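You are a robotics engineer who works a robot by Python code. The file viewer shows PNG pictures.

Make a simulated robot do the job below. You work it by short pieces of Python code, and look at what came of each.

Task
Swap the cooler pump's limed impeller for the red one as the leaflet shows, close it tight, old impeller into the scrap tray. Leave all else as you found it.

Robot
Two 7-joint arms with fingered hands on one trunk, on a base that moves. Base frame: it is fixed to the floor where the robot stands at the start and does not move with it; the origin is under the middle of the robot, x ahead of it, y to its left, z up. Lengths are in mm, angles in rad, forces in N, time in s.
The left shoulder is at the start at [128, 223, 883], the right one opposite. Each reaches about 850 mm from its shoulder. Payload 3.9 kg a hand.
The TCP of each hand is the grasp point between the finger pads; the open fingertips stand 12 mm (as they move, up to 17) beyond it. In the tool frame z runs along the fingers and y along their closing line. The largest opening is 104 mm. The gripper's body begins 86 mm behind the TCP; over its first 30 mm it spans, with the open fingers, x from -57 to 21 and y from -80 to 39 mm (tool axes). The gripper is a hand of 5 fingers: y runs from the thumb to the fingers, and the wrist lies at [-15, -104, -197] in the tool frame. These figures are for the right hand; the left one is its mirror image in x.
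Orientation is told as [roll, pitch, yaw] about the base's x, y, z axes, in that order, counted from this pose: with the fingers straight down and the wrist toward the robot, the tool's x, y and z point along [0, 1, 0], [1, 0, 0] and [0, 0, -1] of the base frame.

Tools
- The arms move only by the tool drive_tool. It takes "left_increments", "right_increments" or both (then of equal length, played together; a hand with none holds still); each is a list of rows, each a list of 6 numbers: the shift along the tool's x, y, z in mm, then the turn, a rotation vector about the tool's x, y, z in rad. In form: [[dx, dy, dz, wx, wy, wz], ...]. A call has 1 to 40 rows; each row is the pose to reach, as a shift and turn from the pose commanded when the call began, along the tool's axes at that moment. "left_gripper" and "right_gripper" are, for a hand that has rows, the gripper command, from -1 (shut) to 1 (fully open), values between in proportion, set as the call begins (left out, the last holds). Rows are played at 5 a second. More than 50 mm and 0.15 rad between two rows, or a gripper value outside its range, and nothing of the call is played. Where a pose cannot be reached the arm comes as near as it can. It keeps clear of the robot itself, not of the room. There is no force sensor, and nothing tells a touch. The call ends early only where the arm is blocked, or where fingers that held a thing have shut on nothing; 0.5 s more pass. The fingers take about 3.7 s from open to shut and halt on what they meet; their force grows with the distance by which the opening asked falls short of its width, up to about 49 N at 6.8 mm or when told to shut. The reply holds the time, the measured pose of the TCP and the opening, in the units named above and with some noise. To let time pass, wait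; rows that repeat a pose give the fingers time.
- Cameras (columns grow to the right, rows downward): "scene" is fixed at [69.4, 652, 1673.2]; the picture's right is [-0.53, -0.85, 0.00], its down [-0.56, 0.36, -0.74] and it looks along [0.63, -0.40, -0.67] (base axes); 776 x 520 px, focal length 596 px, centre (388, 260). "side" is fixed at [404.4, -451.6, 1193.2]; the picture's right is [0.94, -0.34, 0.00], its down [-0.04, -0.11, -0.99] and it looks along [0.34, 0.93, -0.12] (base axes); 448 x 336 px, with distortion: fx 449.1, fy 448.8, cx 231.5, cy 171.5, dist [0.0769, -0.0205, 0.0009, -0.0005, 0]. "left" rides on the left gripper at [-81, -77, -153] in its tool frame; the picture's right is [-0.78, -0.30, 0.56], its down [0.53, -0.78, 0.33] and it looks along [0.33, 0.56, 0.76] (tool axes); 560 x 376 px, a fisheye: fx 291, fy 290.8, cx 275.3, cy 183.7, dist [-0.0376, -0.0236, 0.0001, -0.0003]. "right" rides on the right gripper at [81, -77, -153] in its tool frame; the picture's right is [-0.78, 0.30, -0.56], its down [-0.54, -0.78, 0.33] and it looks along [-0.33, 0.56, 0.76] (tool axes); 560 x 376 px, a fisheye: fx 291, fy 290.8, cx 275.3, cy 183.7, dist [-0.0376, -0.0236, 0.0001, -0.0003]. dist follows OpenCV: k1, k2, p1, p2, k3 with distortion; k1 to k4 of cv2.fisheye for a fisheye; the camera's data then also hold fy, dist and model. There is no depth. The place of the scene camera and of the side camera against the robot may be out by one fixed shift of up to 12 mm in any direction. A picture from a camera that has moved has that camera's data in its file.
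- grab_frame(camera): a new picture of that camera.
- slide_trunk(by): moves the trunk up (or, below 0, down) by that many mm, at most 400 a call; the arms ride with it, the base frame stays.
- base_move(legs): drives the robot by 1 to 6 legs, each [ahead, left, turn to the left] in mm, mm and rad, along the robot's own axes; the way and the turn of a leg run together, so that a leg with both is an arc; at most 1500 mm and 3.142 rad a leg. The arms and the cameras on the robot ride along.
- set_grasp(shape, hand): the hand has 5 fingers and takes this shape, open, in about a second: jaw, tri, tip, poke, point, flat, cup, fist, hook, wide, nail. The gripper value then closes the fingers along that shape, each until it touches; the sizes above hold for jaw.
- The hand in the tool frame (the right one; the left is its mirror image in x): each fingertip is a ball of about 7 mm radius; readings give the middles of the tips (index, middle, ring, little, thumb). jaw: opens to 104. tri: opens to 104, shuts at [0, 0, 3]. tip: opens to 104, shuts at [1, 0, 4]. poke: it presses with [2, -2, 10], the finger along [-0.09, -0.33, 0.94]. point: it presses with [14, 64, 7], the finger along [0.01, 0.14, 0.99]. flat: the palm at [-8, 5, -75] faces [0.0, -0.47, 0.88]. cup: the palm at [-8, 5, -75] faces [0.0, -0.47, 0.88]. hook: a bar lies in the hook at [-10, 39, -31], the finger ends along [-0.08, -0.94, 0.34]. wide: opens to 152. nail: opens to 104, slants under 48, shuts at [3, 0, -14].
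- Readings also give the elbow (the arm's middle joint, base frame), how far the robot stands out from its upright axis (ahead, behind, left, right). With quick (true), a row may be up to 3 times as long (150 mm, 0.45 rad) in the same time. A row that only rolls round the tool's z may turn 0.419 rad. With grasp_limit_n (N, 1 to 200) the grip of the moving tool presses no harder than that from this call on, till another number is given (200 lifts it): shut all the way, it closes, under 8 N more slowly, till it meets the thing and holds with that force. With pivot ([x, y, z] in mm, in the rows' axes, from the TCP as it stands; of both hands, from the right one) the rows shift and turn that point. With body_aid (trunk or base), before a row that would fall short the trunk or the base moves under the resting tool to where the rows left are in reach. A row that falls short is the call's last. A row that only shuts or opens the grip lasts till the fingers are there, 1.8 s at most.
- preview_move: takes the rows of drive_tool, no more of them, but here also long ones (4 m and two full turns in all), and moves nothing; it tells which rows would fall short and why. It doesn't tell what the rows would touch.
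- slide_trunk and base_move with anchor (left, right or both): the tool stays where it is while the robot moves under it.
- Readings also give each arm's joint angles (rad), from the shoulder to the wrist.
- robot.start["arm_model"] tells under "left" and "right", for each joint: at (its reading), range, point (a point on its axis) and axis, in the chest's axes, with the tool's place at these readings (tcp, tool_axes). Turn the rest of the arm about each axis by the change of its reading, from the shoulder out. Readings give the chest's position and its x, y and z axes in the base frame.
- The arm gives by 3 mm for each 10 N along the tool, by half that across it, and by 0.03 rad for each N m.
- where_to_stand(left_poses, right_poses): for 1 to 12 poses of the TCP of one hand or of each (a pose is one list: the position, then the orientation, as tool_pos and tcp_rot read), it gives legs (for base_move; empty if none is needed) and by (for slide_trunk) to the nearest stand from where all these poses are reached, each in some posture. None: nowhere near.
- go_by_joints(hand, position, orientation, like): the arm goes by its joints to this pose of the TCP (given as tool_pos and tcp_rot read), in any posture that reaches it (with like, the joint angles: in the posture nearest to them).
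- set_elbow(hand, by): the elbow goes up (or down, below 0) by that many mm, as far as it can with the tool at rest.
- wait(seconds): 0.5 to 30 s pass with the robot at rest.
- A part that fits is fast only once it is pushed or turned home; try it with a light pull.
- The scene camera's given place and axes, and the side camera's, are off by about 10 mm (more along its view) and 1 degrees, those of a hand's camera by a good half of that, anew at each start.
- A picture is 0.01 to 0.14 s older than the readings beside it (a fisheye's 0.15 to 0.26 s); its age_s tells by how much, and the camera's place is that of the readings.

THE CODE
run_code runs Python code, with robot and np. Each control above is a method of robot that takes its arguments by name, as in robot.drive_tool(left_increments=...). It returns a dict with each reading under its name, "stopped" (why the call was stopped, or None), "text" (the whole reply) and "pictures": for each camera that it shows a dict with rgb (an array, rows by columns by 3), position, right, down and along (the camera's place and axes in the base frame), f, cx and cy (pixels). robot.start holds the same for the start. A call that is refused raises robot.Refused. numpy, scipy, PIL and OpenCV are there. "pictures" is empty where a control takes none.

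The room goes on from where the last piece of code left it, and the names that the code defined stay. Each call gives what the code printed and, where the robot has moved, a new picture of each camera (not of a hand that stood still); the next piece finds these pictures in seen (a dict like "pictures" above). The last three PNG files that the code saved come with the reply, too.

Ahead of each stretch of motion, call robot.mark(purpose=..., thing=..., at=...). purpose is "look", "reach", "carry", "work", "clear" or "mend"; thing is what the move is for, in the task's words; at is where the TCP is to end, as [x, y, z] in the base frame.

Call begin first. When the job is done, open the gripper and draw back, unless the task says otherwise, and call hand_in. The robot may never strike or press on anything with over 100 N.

Request:
begin()

```text
The code runs in /workdir/runs/start0.
t: 0.0
left_tool_pos: [410.3, 457.2, 1043.3]
left_tcp_rot: [0.0, 0.003, 0.0]
left_opening: 103.5
left_shape: jaw
left_fingertips: [[-5.3, 57.9, 2.9], [11.5, 58.6, 4.6], [27.8, 60.2, -0.2], [42.5, 56.5, -18.7], [-0.8, -58.7, 2.0]]
left_joint angles: [0.73, 1.976, 0.565, 1.583, 1.957, -1.74, 0.227]
left_elbow: [106.8, 517.7, 1020.7]
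right_tool_pos: [435.5, 43.5, 1129.9]
right_tcp_rot: [0.0, 0.002, 0.002]
right_opening: 103.8
right_shape: jaw
right_fingertips: [[6.0, 58.0, 2.5], [-11.1, 59.4, 4.4], [-28.1, 59.2, -0.4], [-42.9, 57.1, -18.7], [0.5, -58.4, 1.8]]
right_joint angles: [2.95, 0.051, -1.223, 1.164, -1.417, 2.012, -1.939]
right_elbow: [313.8, -222.6, 1154.5]
trunk travel left (down, up): [-40.0, 351.0]
robot x, y, heading: [-0.3, 0.9, 0.001]
stands out: [511.0, 459.0, 591.0, 293.0]
chest position: [94.5, 2.0, 898.7]
chest axes: [[0.9068, -0.001, -0.4215], [0.0, 1.0, -0.0023], [0.4215, 0.0021, 0.9068]]
at 0 s; pictures: scene, right, left, side
```

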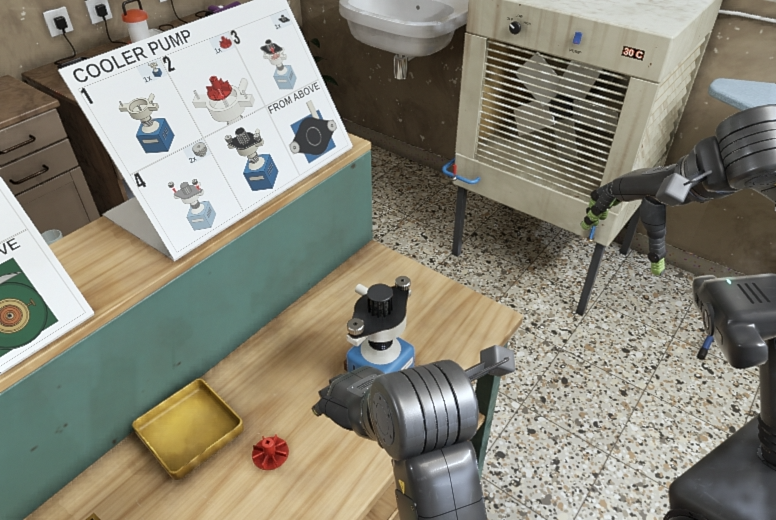

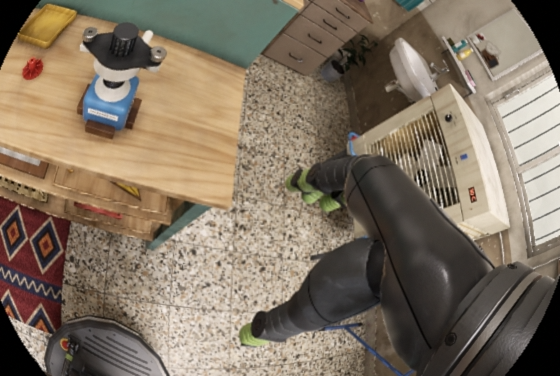

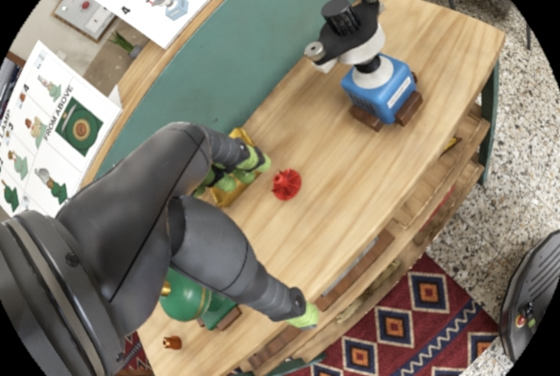

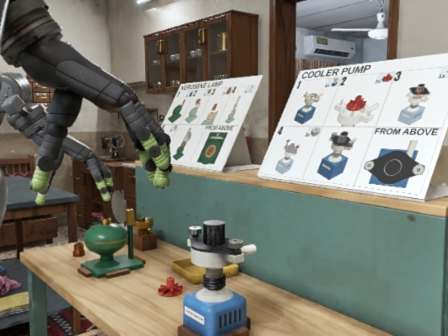

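```python
from PIL import Image
import cv2, json
def crop(cam_rgb, box, s, name):
    im=Image.fromarray(cam_rgb).crop(box)
    im=im.resize((int(im.width*s),int(im.height*s)),Image.LANCZOS); im.save(name)
P=robot.start['pictures']
for k,v in P.items():
    print(k,{a:b for a,b in v.items() if a!='rgb'})
print({k:v for k,v in robot.start.items() if k not in('pictures','text')})
crop(P['scene']['rgb'],(50,0,370,270),4,'a.png')
crop(P['side']['rgb'],(250,50,448,210),6,'b.png')
crop(P['scene']['rgb'],(310,260,450,400),7,'c.png')
```

```text
scene {'position': array([  69.4,  652. , 1673.2]), 'right': array([-0.5328, -0.8463,  0.    ]), 'down': array([-0.5646,  0.3554, -0.7449]), 'along': array([ 0.6304, -0.3969, -0.6671]), 'f': 596.3, 'cx': 388.0, 'cy': 260.0, 'age_s': 0.049}
right {'position': array([ 359.3,  125.8, 1281.6]), 'right': array([ 0.2985, -0.775 ,  0.557 ]), 'down': array([-0.7765, -0.5366, -0.3303]), 'along': array([ 0.5549, -0.3339, -0.7619]), 'f': 291.0, 'cx': 275.3, 'cy': 183.7, 'fy': 290.8, 'dist': array([-0.0376, -0.0236,  0.0001, -0.0003]), 'model': 'fisheye', 'age_s': 0.161}
left {'position': array([ 332.1,  377. , 1196.2]), 'right': array([-0.2957, -0.777 , -0.5558]), 'down': array([-0.7773,  0.5339, -0.3328]), 'along': array([ 0.5553,  0.3336, -0.7618]), 'f': 291.0, 'cx': 275.3, 'cy': 183.7, 'fy': 290.8, 'dist': array([-0.0376, -0.0236,  0.0001, -0.0003]), 'model': 'fisheye', 'age_s': 0.209}
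side {'position': array([ 404.4, -451.6, 1193.2]), 'right': array([ 0.941 , -0.3385,  0.    ]), 'down': array([-0.0409, -0.1136, -0.9927]), 'along': array([ 0.336 ,  0.9341, -0.1207]), 'f': 449.1, 'cx': 231.5, 'cy': 171.5, 'fy': 448.8, 'dist': array([ 0.0769, -0.0205,  0.0009, -0.0005,  0.    ]), 'model': 'radial', 'age_s': 0.085}
{'stopped': None, 't': 0.0, 'left_tool_pos': [410.3, 457.2, 1043.3], 'left_tcp_rot': [0.0, 0.003, 0.0], 'left_opening': 103.5, 'left_shape': 'jaw', 'left_fingertips': [[-5.3, 57.9, 2.9], [11.5, 58.6, 4.6], [27.8, 60.2, -0.2], [42.5, 56.5, -18.7], [-0.8, -58.7, 2.0]], 'left_joint angles': [0.73, 1.976, 0.565, 1.583, 1.957, -1.74, 0.227], 'left_elbow': [106.8, 517.7, 1020.7], 'right_tool_pos': [435.5, 43.5, 1129.9], 'right_tcp_rot': [0.0, 0.002, 0.002], 'right_opening': 103.8, 'right_shape': 'jaw', 'right_fingertips': [[6.0, 58.0, 2.5], [-11.1, 59.4, 4.4], [-28.1, 59.2, -0.4], [-42.9, 57.1, -18.7], [0.5, -58.4, 1.8]], 'right_joint angles': [2.95, 0.051, -1.223, 1.164, -1.417, 2.012, -1.939], 'right_elbow': [313.8, -222.6, 1154.5], 'trunk travel left (down, up)': [-40.0, 351.0], 'robot x, y, heading': [-0.3, 0.9, 0.001], 'stands out': [511.0, 459.0, 591.0, 293.0], 'chest position': [94.5, 2.0, 898.7], 'chest axes': [[0.9068, -0.001, -0.4215], [0.0, 1.0, -0.0023], [0.4215, 0.0021, 0.9068]], 'arm_model': {'left': {'at': [0.72867, 1.97536, 0.56566, 1.58319, 1.95617, -1.7394, 0.22672], 'range': [[-1.15192, 2.96706], [-0.40143, 2.56563], [-2.56563, 2.56563], [0.03491, 2.51327], [-2.86234, 2.86234], [-2.00713, 2.00713], [-3.00197, 3.00197]], 'point': [[37.7, 151.5, 0.3], [37.7, 221.0, 0.5], [11.7, 311.3, 29.4], [-42.7, 517.7, 115.7], [-18.6, 514.3, 211.4], [43.8, 468.2, 401.9], [92.3, 468.4, 376.1]], 'axis': [[0.001, -1.0, -0.0021], [0.7446, -0.0007, 0.6676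], [0.2636, -0.9184, -0.295], [0.9168, 0.3336, -0.2194], [-0.3031, 0.224, -0.9262], [-0.1039, -0.974, -0.2016], [-0.8829, -0.003, 0.4695]], 'slides': [False, False, False, False, False, False, False], 'tcp': [221.8, 454.0, 267.2], 'tool_axes': [[-0.0017, 1.0, 0.0032], [0.9063, 0.0002, 0.4226], [0.4226, 0.0036, -0.9063]]}, 'right': {'at': [2.9503, 0.05044, -1.22417, 1.16448, -1.41721, 2.01149, -1.93941], 'range': [[-1.15192, 2.96706], [-0.40143, 2.56563], [-2.56563, 2.56563], [0.03491, 2.51327], [-2.86234, 2.86234], [-2.00713, 2.00713], [-3.00197, 3.00197]], 'point': [[38.0, -155.5, -0.3], [38.1, -225.1, -0.5], [56.5, -230.2, 95.9], [93.1, -223.4, 323.1], [77.3, -150.3, 387.7], [31.1, 22.7, 488.7], [79.6, 22.9, 462.8]], 'axis': [[0.001, -1.0, -0.0021], [0.9822, 0.0013, -0.1879], [0.1877, -0.0523, 0.9808], [-0.9267, -0.3405, 0.1592], [-0.2249, 0.8417, 0.4909], [-0.4393, 0.3621, -0.8221], [0.8826, 0.0032, -0.4702]], 'slides': [False, False, False, False, False, False, False], 'tcp': [208.9, 38.5, 354.0], 'tool_axes': [[-0.002, 1.0, 0.0031], [0.9066, 0.0005, 0.4219], [0.4219, 0.0037, -0.9066]]}}}
at 0 s; pictures: a.png, b.png, c.png
```

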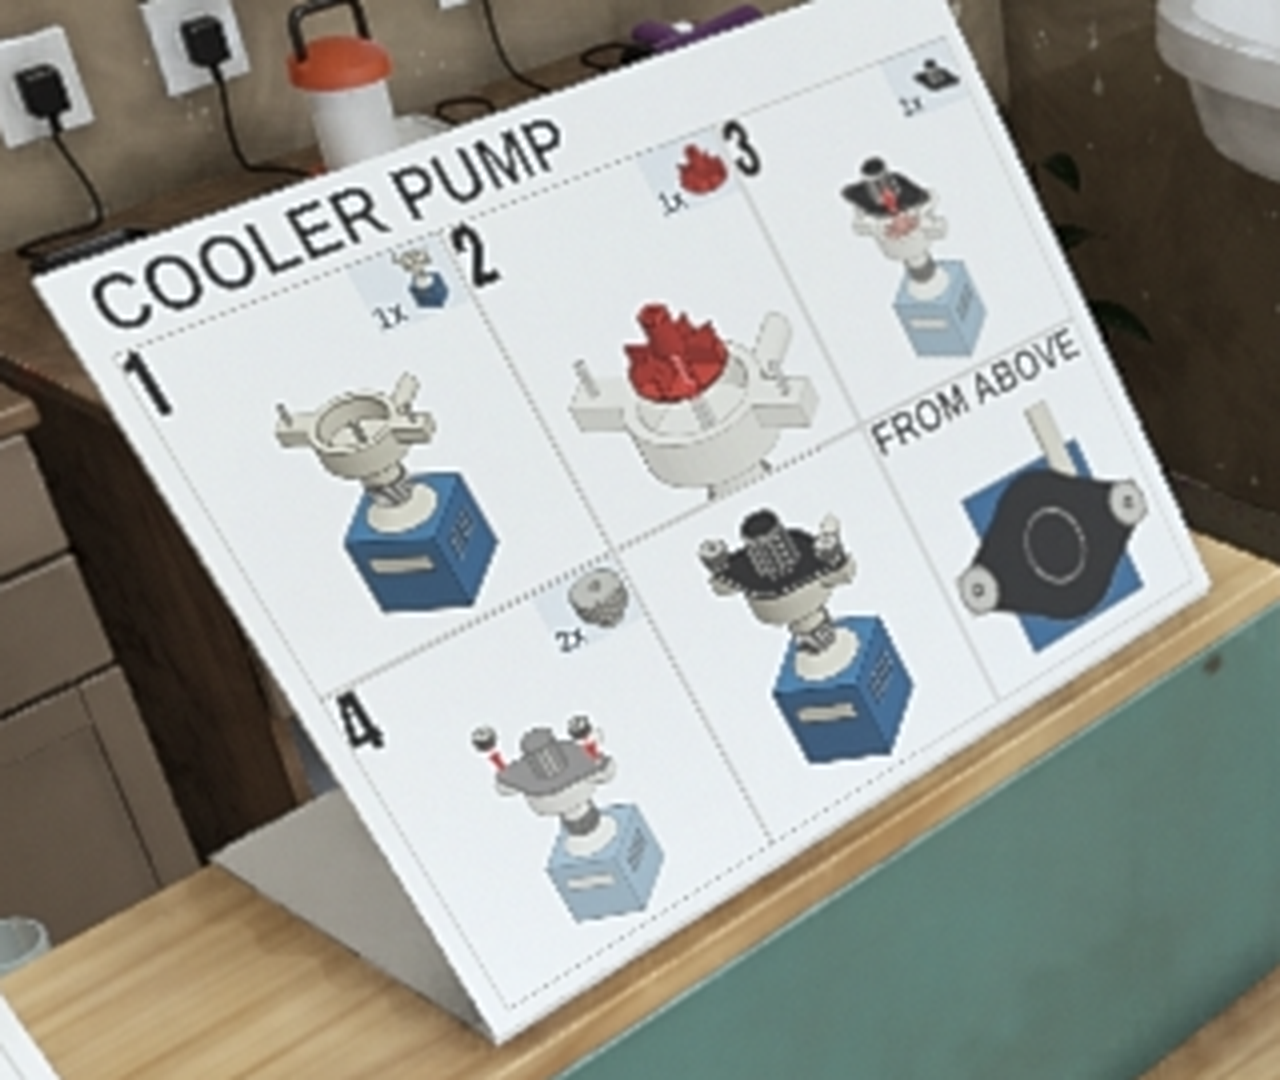

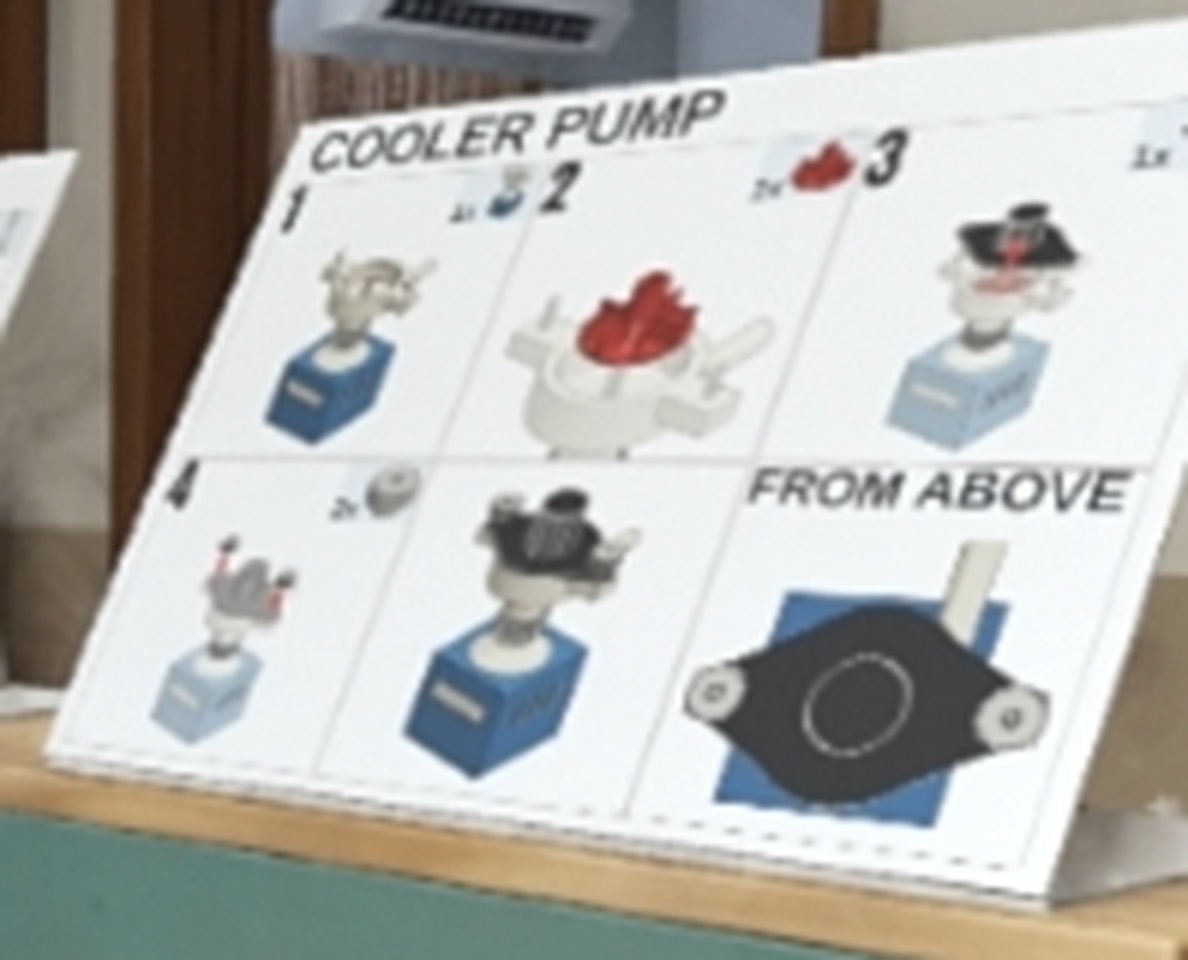

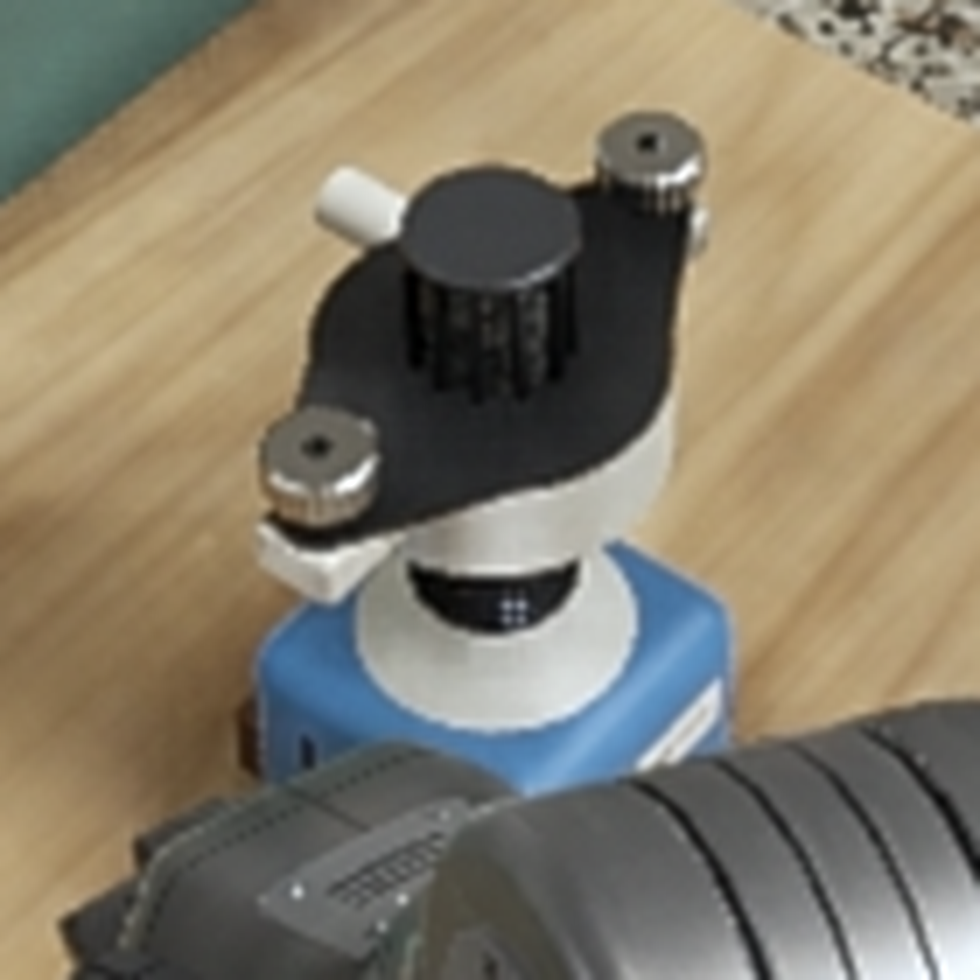

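```python
crop(P['side']['rgb'],(150,206,280,336),8,'a.png')
crop(P['right']['rgb'],(10,0,180,150),6,'b.png')
crop(P['left']['rgb'],(260,0,440,210),5,'c.png')
```

```text
at 0 s; pictures: a.png, b.png, c.png
```

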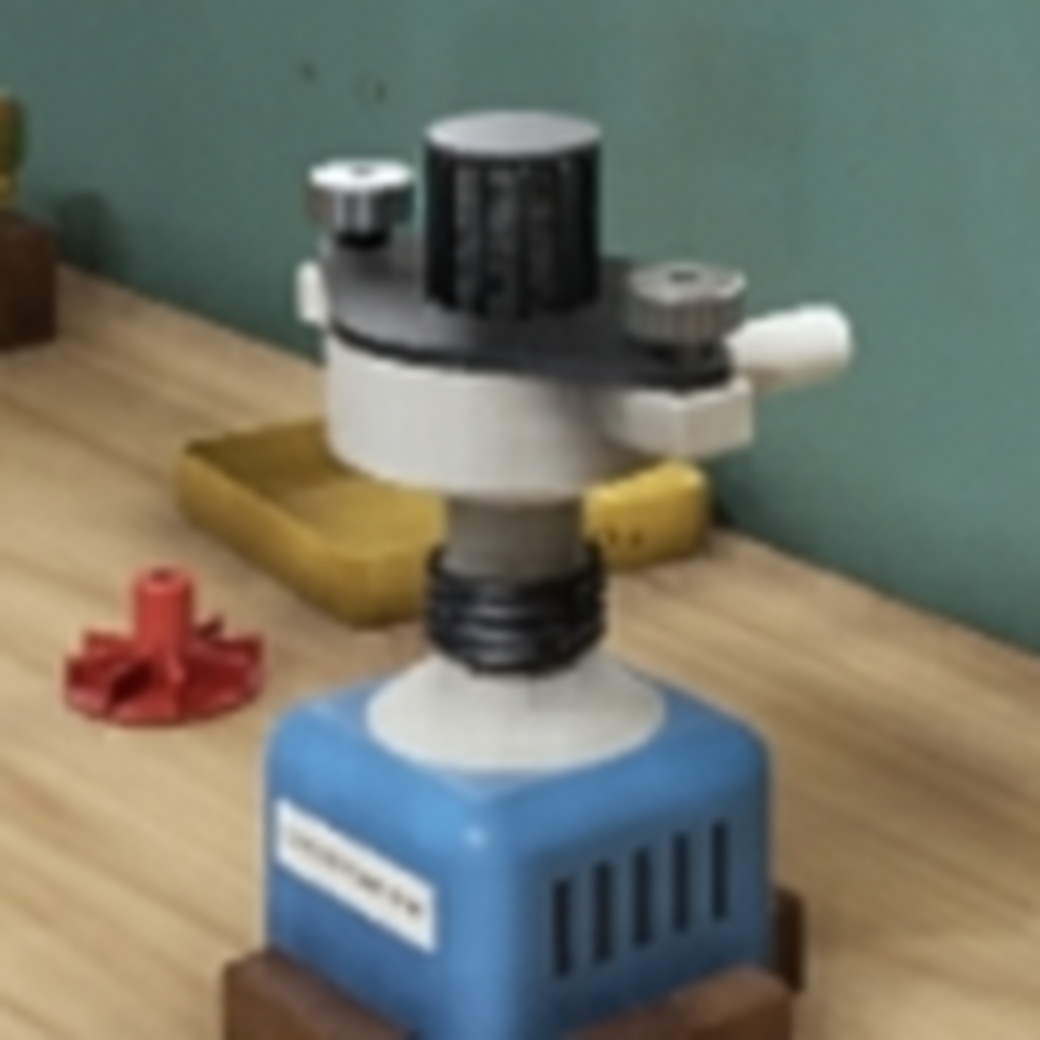

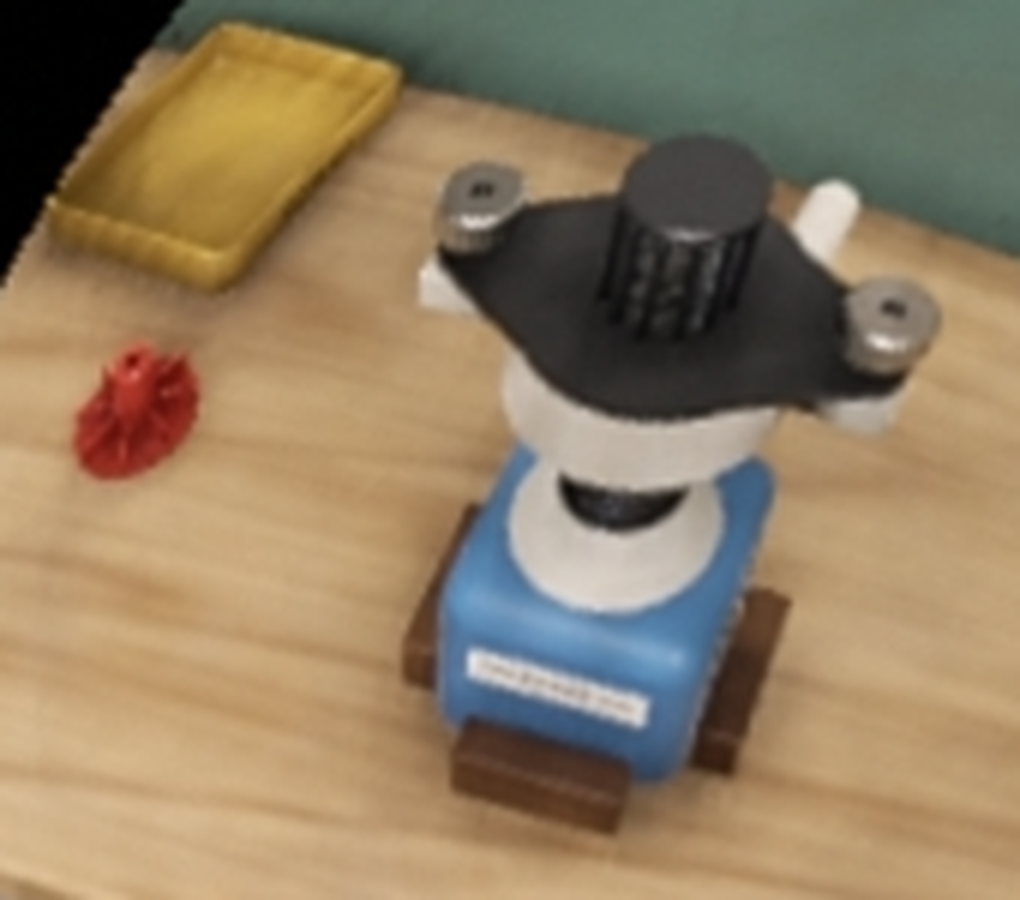

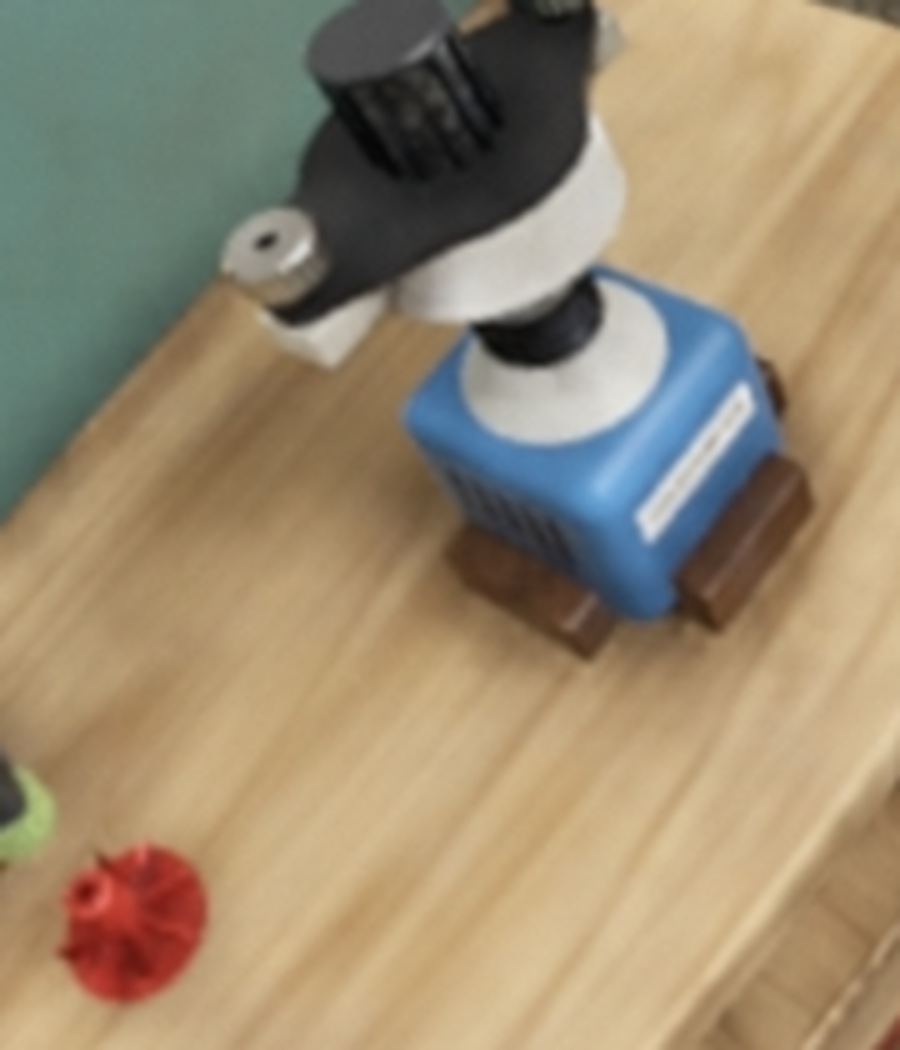

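```python
from scipy.spatial.transform import Rotation as Rot
from scipy.optimize import least_squares
np.set_printoptions(precision=3,suppress=True,linewidth=160)
def Kof(c): return np.array([[c['f'],0,c['cx']],[0,c.get('fy',c['f']),c['cy']],[0,0,1.]])
def Rof(c): return np.array([c['right'],c['down'],c['along']]).T
def ray(c,uv):
    uv=np.array(uv,float).reshape(1,1,2)
    m=c.get('model')
    if m=='fisheye': n=cv2.fisheye.undistortPoints(uv,Kof(c),np.array(c['dist'],float)).ravel()
    elif m=='radial': n=cv2.undistortPoints(uv,Kof(c),np.array(c['dist'],float)).ravel()
    else: n=(uv.ravel()-[c['cx'],c['cy']])/c['f']
    d=Rof(c)@np.array([n[0],n[1],1]); return np.array(c['position'],float),d/np.linalg.norm(d)
def proj(c,X):
    X=np.atleast_2d(np.array(X,float)); q=(X-c['position'])@Rof(c)
    m=c.get('model')
    if m=='fisheye':
        r=np.hypot(q[:,0],q[:,1]); th=np.arctan2(r,q[:,2]); k=c['dist']
        td=th*(1+k[0]*th**2+k[1]*th**4+k[2]*th**6+k[3]*th**8)
        u=np.c_[c['f']*td*q[:,0]/r+c['cx'],c['fy']*td*q[:,1]/r+c['cy']]
    elif m=='radial':
        u=cv2.projectPoints(q,np.zeros(3),np.zeros(3),Kof(c),np.array(c['dist'],float))[0].reshape(-1,2)
    else: u=q[:,:2]/q[:,2:]*c['f']+[c['cx'],c['cy']]
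    return u if len(u)>1 else u[0]
def tri(obs):
    A=np.zeros((3,3));b=np.zeros(3)
    for c,uv in obs:
        o,d=ray(c,uv);M=np.eye(3)-np.outer(d,d);A+=M;b+=M@o
    X=np.linalg.solve(A,b)
    res=[]
    for c,uv in obs:
        o,d=ray(c,uv);res.append(np.linalg.norm(np.cross(X-o,d)))
    return X,np.array(res)
def onz(c,uv,z):
    o,d=ray(c,uv);return o+d*(z-o[2])/d[2]
def px(box0,s,X,Y): return (box0[0]+X/s-0.5,box0[1]+Y/s-0.5)
sc=lambda X,Y:px((310,260),7,X,Y)
sd=lambda X,Y:px((150,206),8,X,Y)
rr=lambda X,Y:px((10,0),6,X,Y)
ll=lambda X,Y:px((260,0),5,X,Y)
O0={'nutL':{'scene':sc(318,445),'side':sd(362,170),'right':rr(483,189),'left':ll(266,241)},
'nutR':{'scene':sc(648,143),'side':sd(685,276),'right':rr(894,309)},
'knob':{'scene':sc(491,227),'side':sd(513,133),'right':rr(697,184),'left':ll(380,35)},
'imp':{'side':sd(163,575),'right':rr(134,360),'left':ll(88,895)}}
for k,o in O0.items():
    print(k,*tri([(P[c],uv) for c,uv in o.items()]))
    if 'left' in o: print('   hands',*tri([(P[c],o[c]) for c in('left','right')]))
crop(P['scene']['rgb'],(120,360,320,500),6,'a.png')
```

```text
nutL [622.771 359.744 981.051] [4.096 4.325 8.921 2.03 ]
   hands [624.703 358.637 975.703] [5.29 5.29]
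nutR [662.254 244.904 981.751] [5.645 4.114 8.225]
knob [ 642.335  302.375 1001.33 ] [4.393 4.22  8.279 1.154]
   hands [643.872 300.843 996.257] [4.504 4.504]
imp [606.081 527.752 826.717] [3.87  7.415 4.301]
   hands [613.435 535.544 812.153] [4.828 4.828]
at 0 s; pictures: a.png
```

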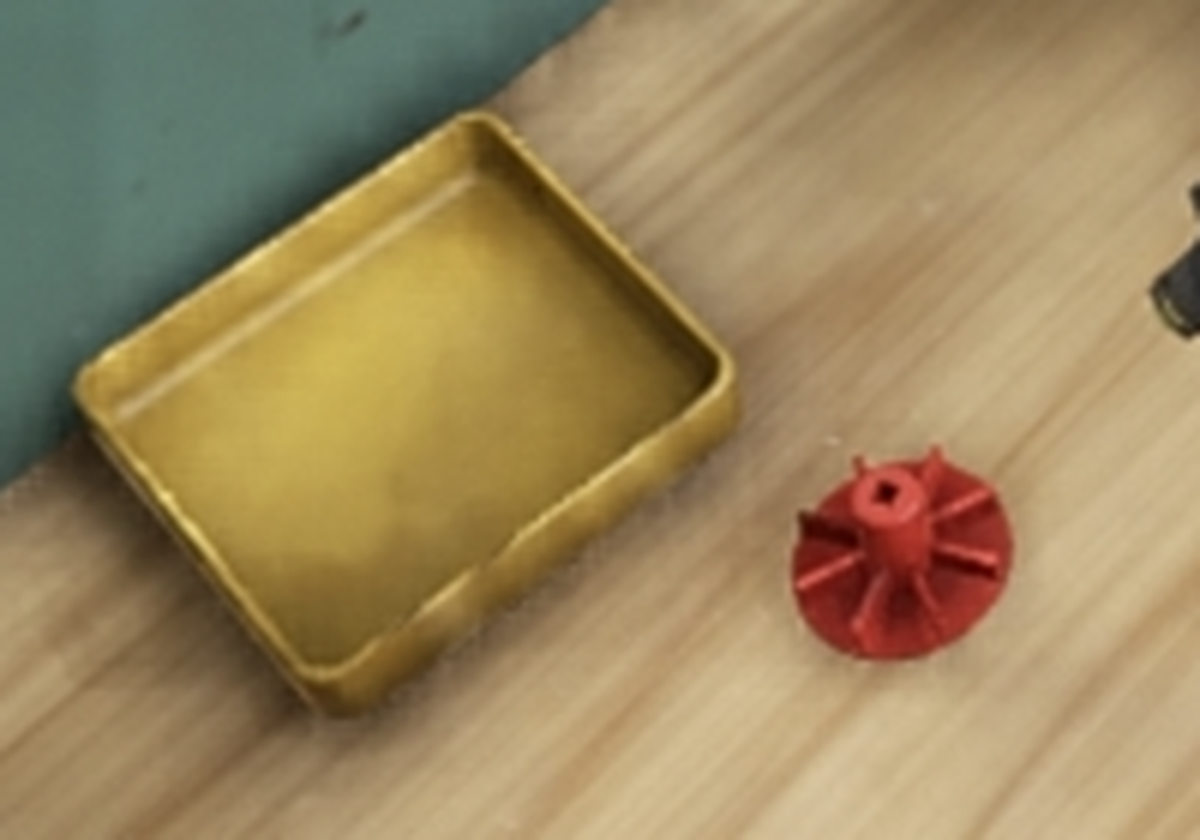

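```python
import time
def avg(cam,n=6):
    acc=None
    for i in range(n):
        r=robot.grab_frame(camera=cam); c=r['pictures'][cam]
        acc=c['rgb'].astype(float) if acc is None else acc+c['rgb']
    c=dict(c); c['rgb']=(acc/n).round().astype(np.uint8); c['r']={k:v for k,v in r.items() if k!='pictures'}
    return c
t0=time.time()
A0={k:avg(k) for k in P}
print(time.time()-t0)
print(A0['left']['r']['text'])
for k,v in A0.items(): print(k,v['position'],v['along'])
crop(A0['scene']['rgb'],(0,0,776,520),2,'a.png')
crop(A0['right']['rgb'],(0,0,560,376),2.75,'b.png')
crop(A0['left']['rgb'],(0,0,560,376),2.75,'c.png')
```

```text
8.372185707092285
taken
scene [  69.4  652.  1673.2] [ 0.63  -0.397 -0.667]
right [ 359.3  125.8 1281.6] [ 0.555 -0.334 -0.762]
left [ 332.1  377.  1196.2] [ 0.555  0.334 -0.762]
side [ 404.4 -451.6 1193.2] [ 0.336  0.934 -0.121]
at 0 s; pictures: a.png, b.png, c.png
```

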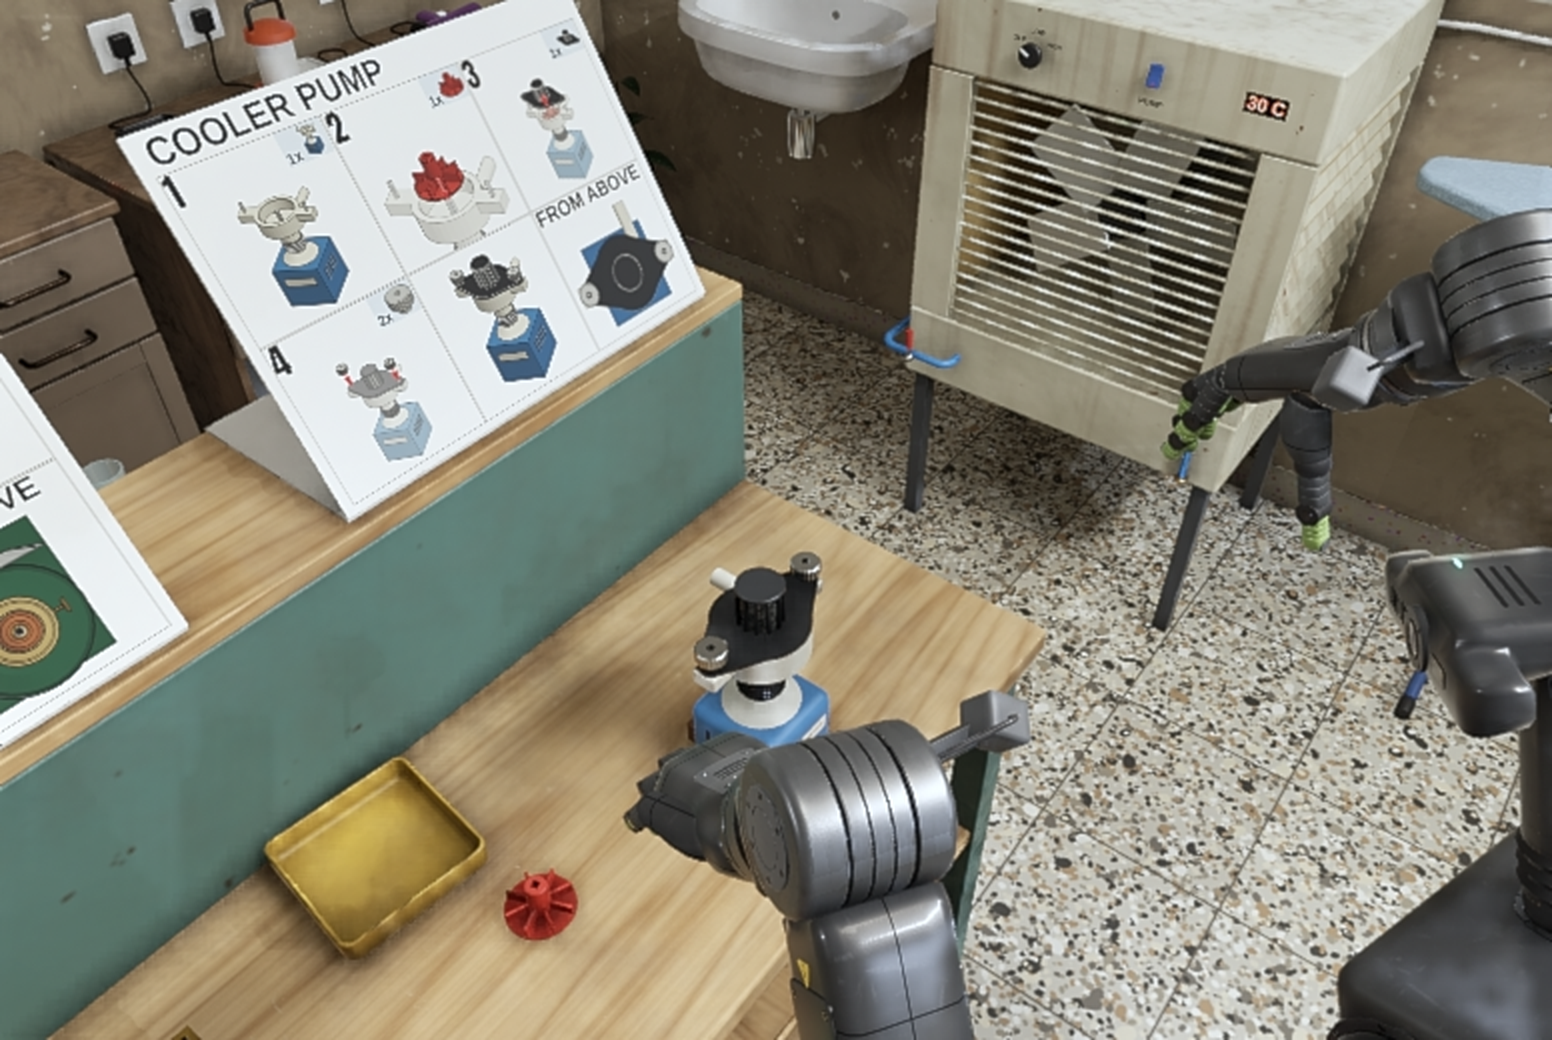

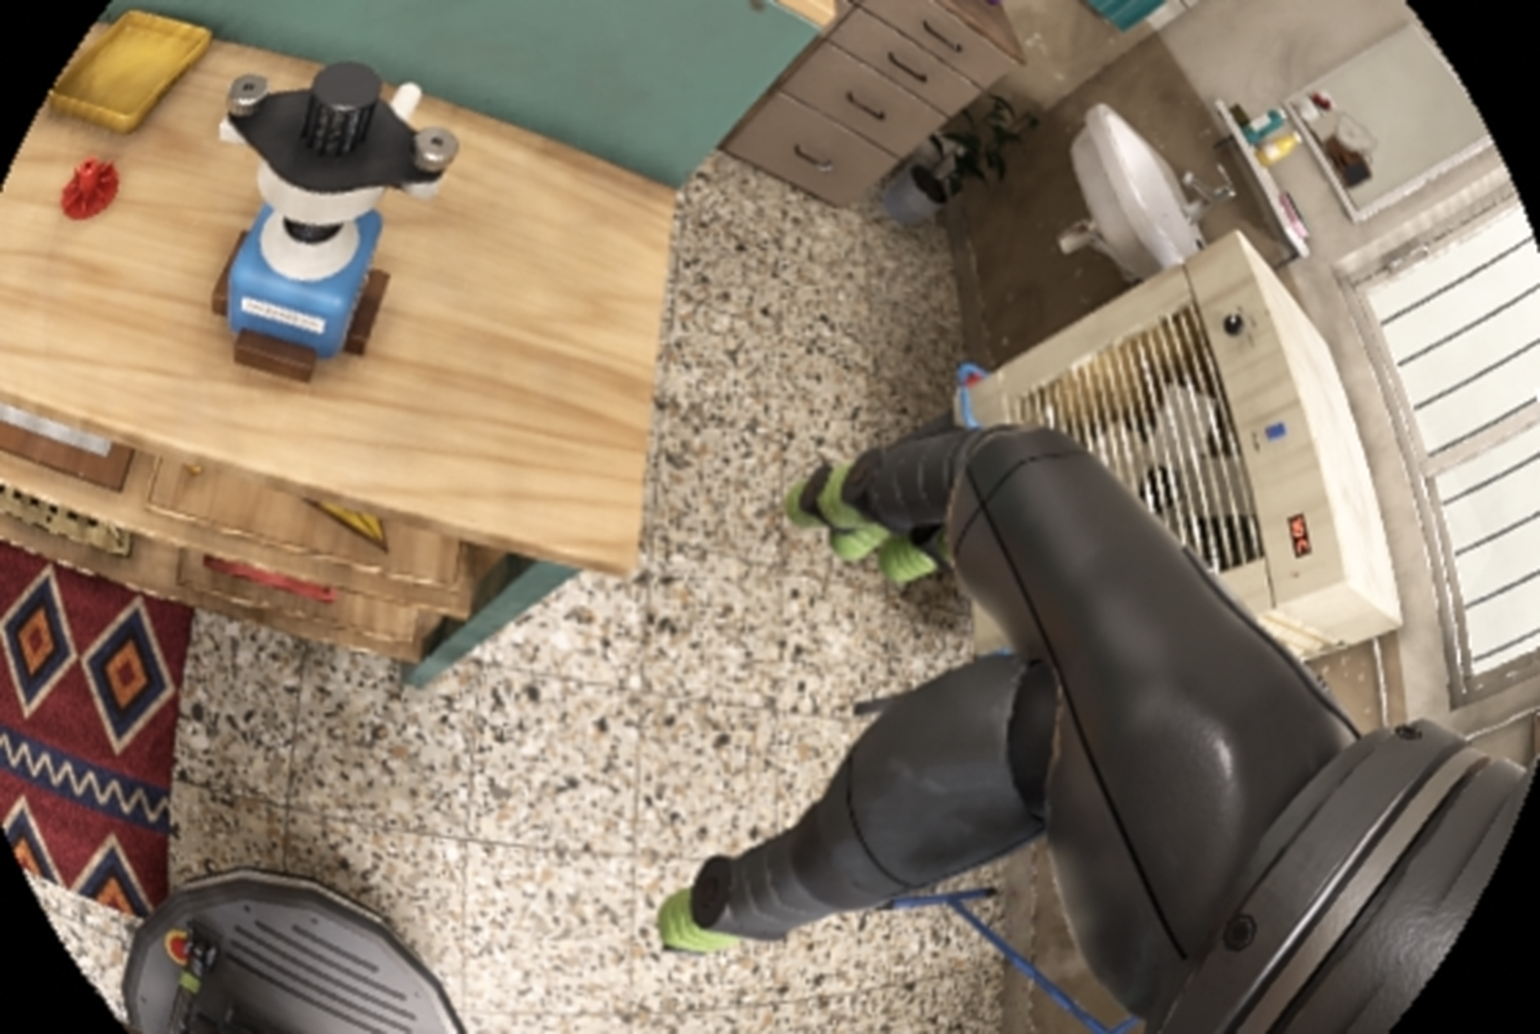

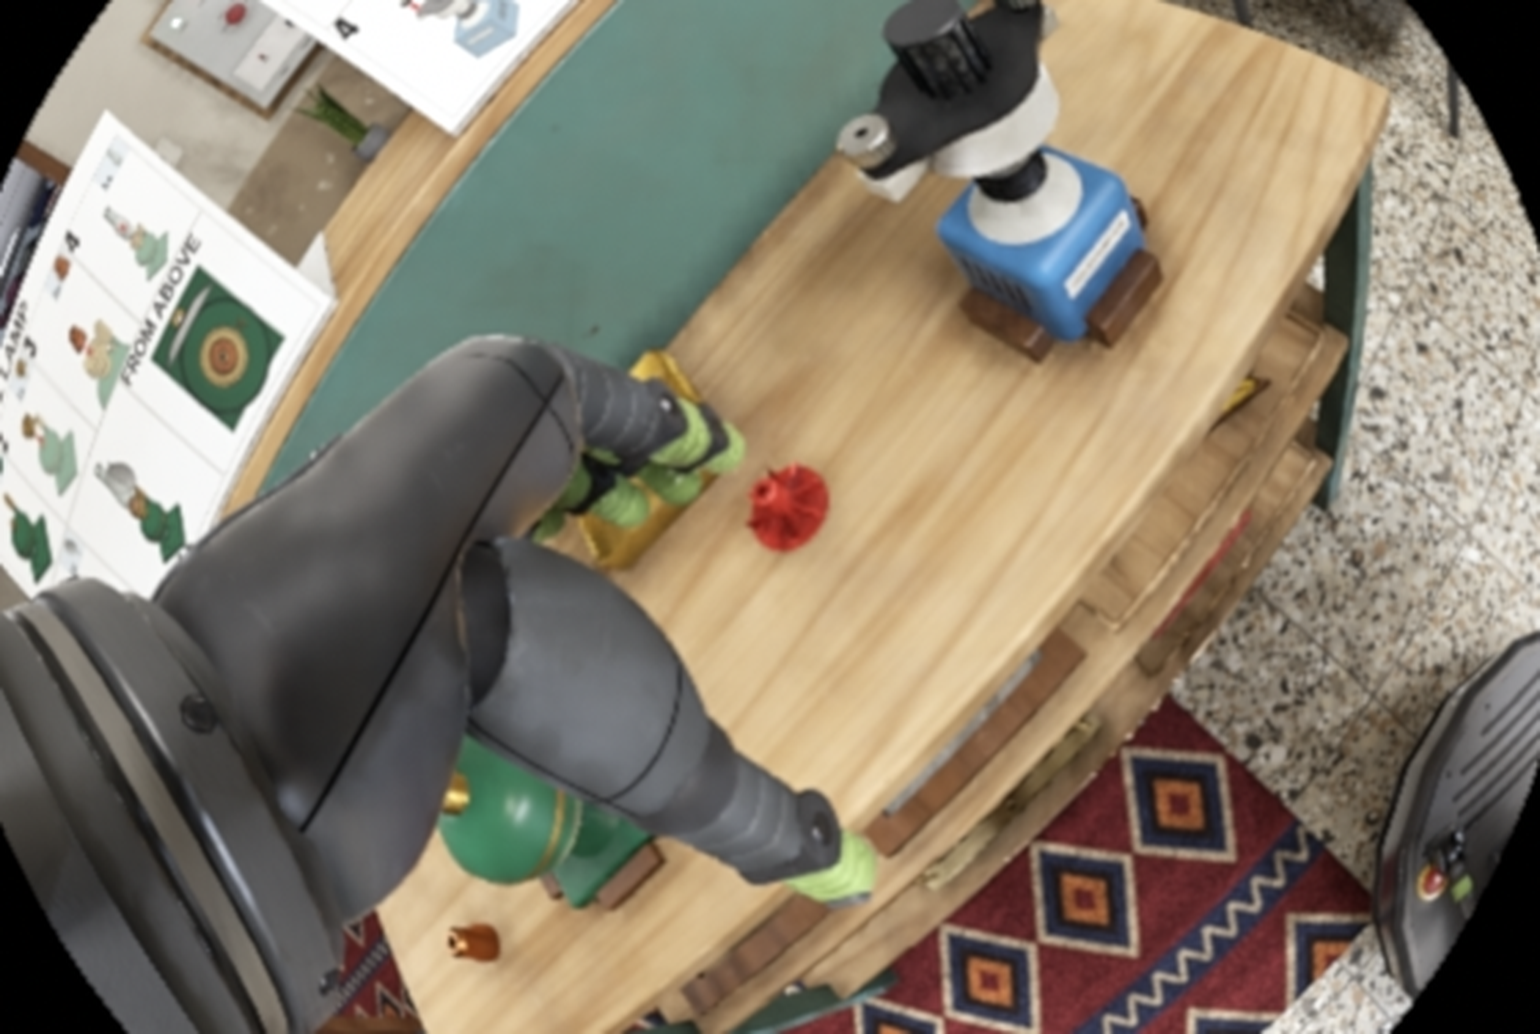

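```python
R0=np.array([[0,1,0],[1,0,0],[0,0,-1.]]).T
def Rt(rpy): return Rot.from_euler('xyz',rpy).as_matrix()@R0
def rpy_of(R): return Rot.from_matrix(R@R0.T).as_euler('xyz')
def pose(r,h): return np.array(r[h+'_tool_pos'],float),Rt(r[h+'_tcp_rot'])
def tips(r,h):
    p,R=pose(r,h); return p+np.array(r[h+'_fingertips'])@R.T
from PIL import ImageDraw
def show(c,box,s,name,pts=(),balls=(),lines=(),gamma=1.0,grid=0):
    rgb=c['rgb']
    if gamma!=1: rgb=(255*(rgb/255.)**gamma).astype(np.uint8)
    im=Image.fromarray(rgb).crop(box); im=im.resize((int(im.width*s),int(im.height*s)),Image.BICUBIC)
    d=ImageDraw.Draw(im)
    f=lambda u:((u[0]+.5-box[0])*s,(u[1]+.5-box[1])*s)
    for X in pts:
        x,y=f(proj(c,X)); d.line([x-6,y,x+6,y],fill=(255,0,255)); d.line([x,y-6,x,y+6],fill=(255,0,255))
    for X,r in balls:
        v=X-c['position'];v/=np.linalg.norm(v);a=np.cross(v,[0,0,1]);a/=np.linalg.norm(a);b=np.cross(v,a)
        t=np.linspace(0,2*np.pi,40);U=proj(c,X+r*(np.outer(np.cos(t),a)+np.outer(np.sin(t),b)))
        d.line([f(u) for u in U],fill=(255,0,0))
    for L in lines:
        d.line([f(u) for u in proj(c,L)],fill=(0,255,255))
    if name: im.save(name)
    return im
S=robot.start
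B=[(x,7) for h in('left','right') for x in tips(S,h)]
show(A0['side'],(0,0,448,336),3.5,'a.png',balls=B)
i1=show(A0['left'],(180,120,340,340),4.5,None,balls=B[:5]); i2=show(A0['right'],(220,140,380,360),4.5,None,balls=B[5:])
def hcat(ims,name):
    W=sum(i.width for i in ims);H=max(i.height for i in ims);o=Image.new('RGB',(W,H));x=0
    for i in ims:o.paste(i,(x,0));x+=i.width
    o.save(name)
hcat([i1,i2],'b.png')
show(A0['scene'],(560,160,700,300),7,'c.png',balls=B[5:])
print(A0['left']['r'].keys())
```

```text
dict_keys(['stopped', 'text', 'taken'])
at 0 s; pictures: a.png, b.png, c.png
```

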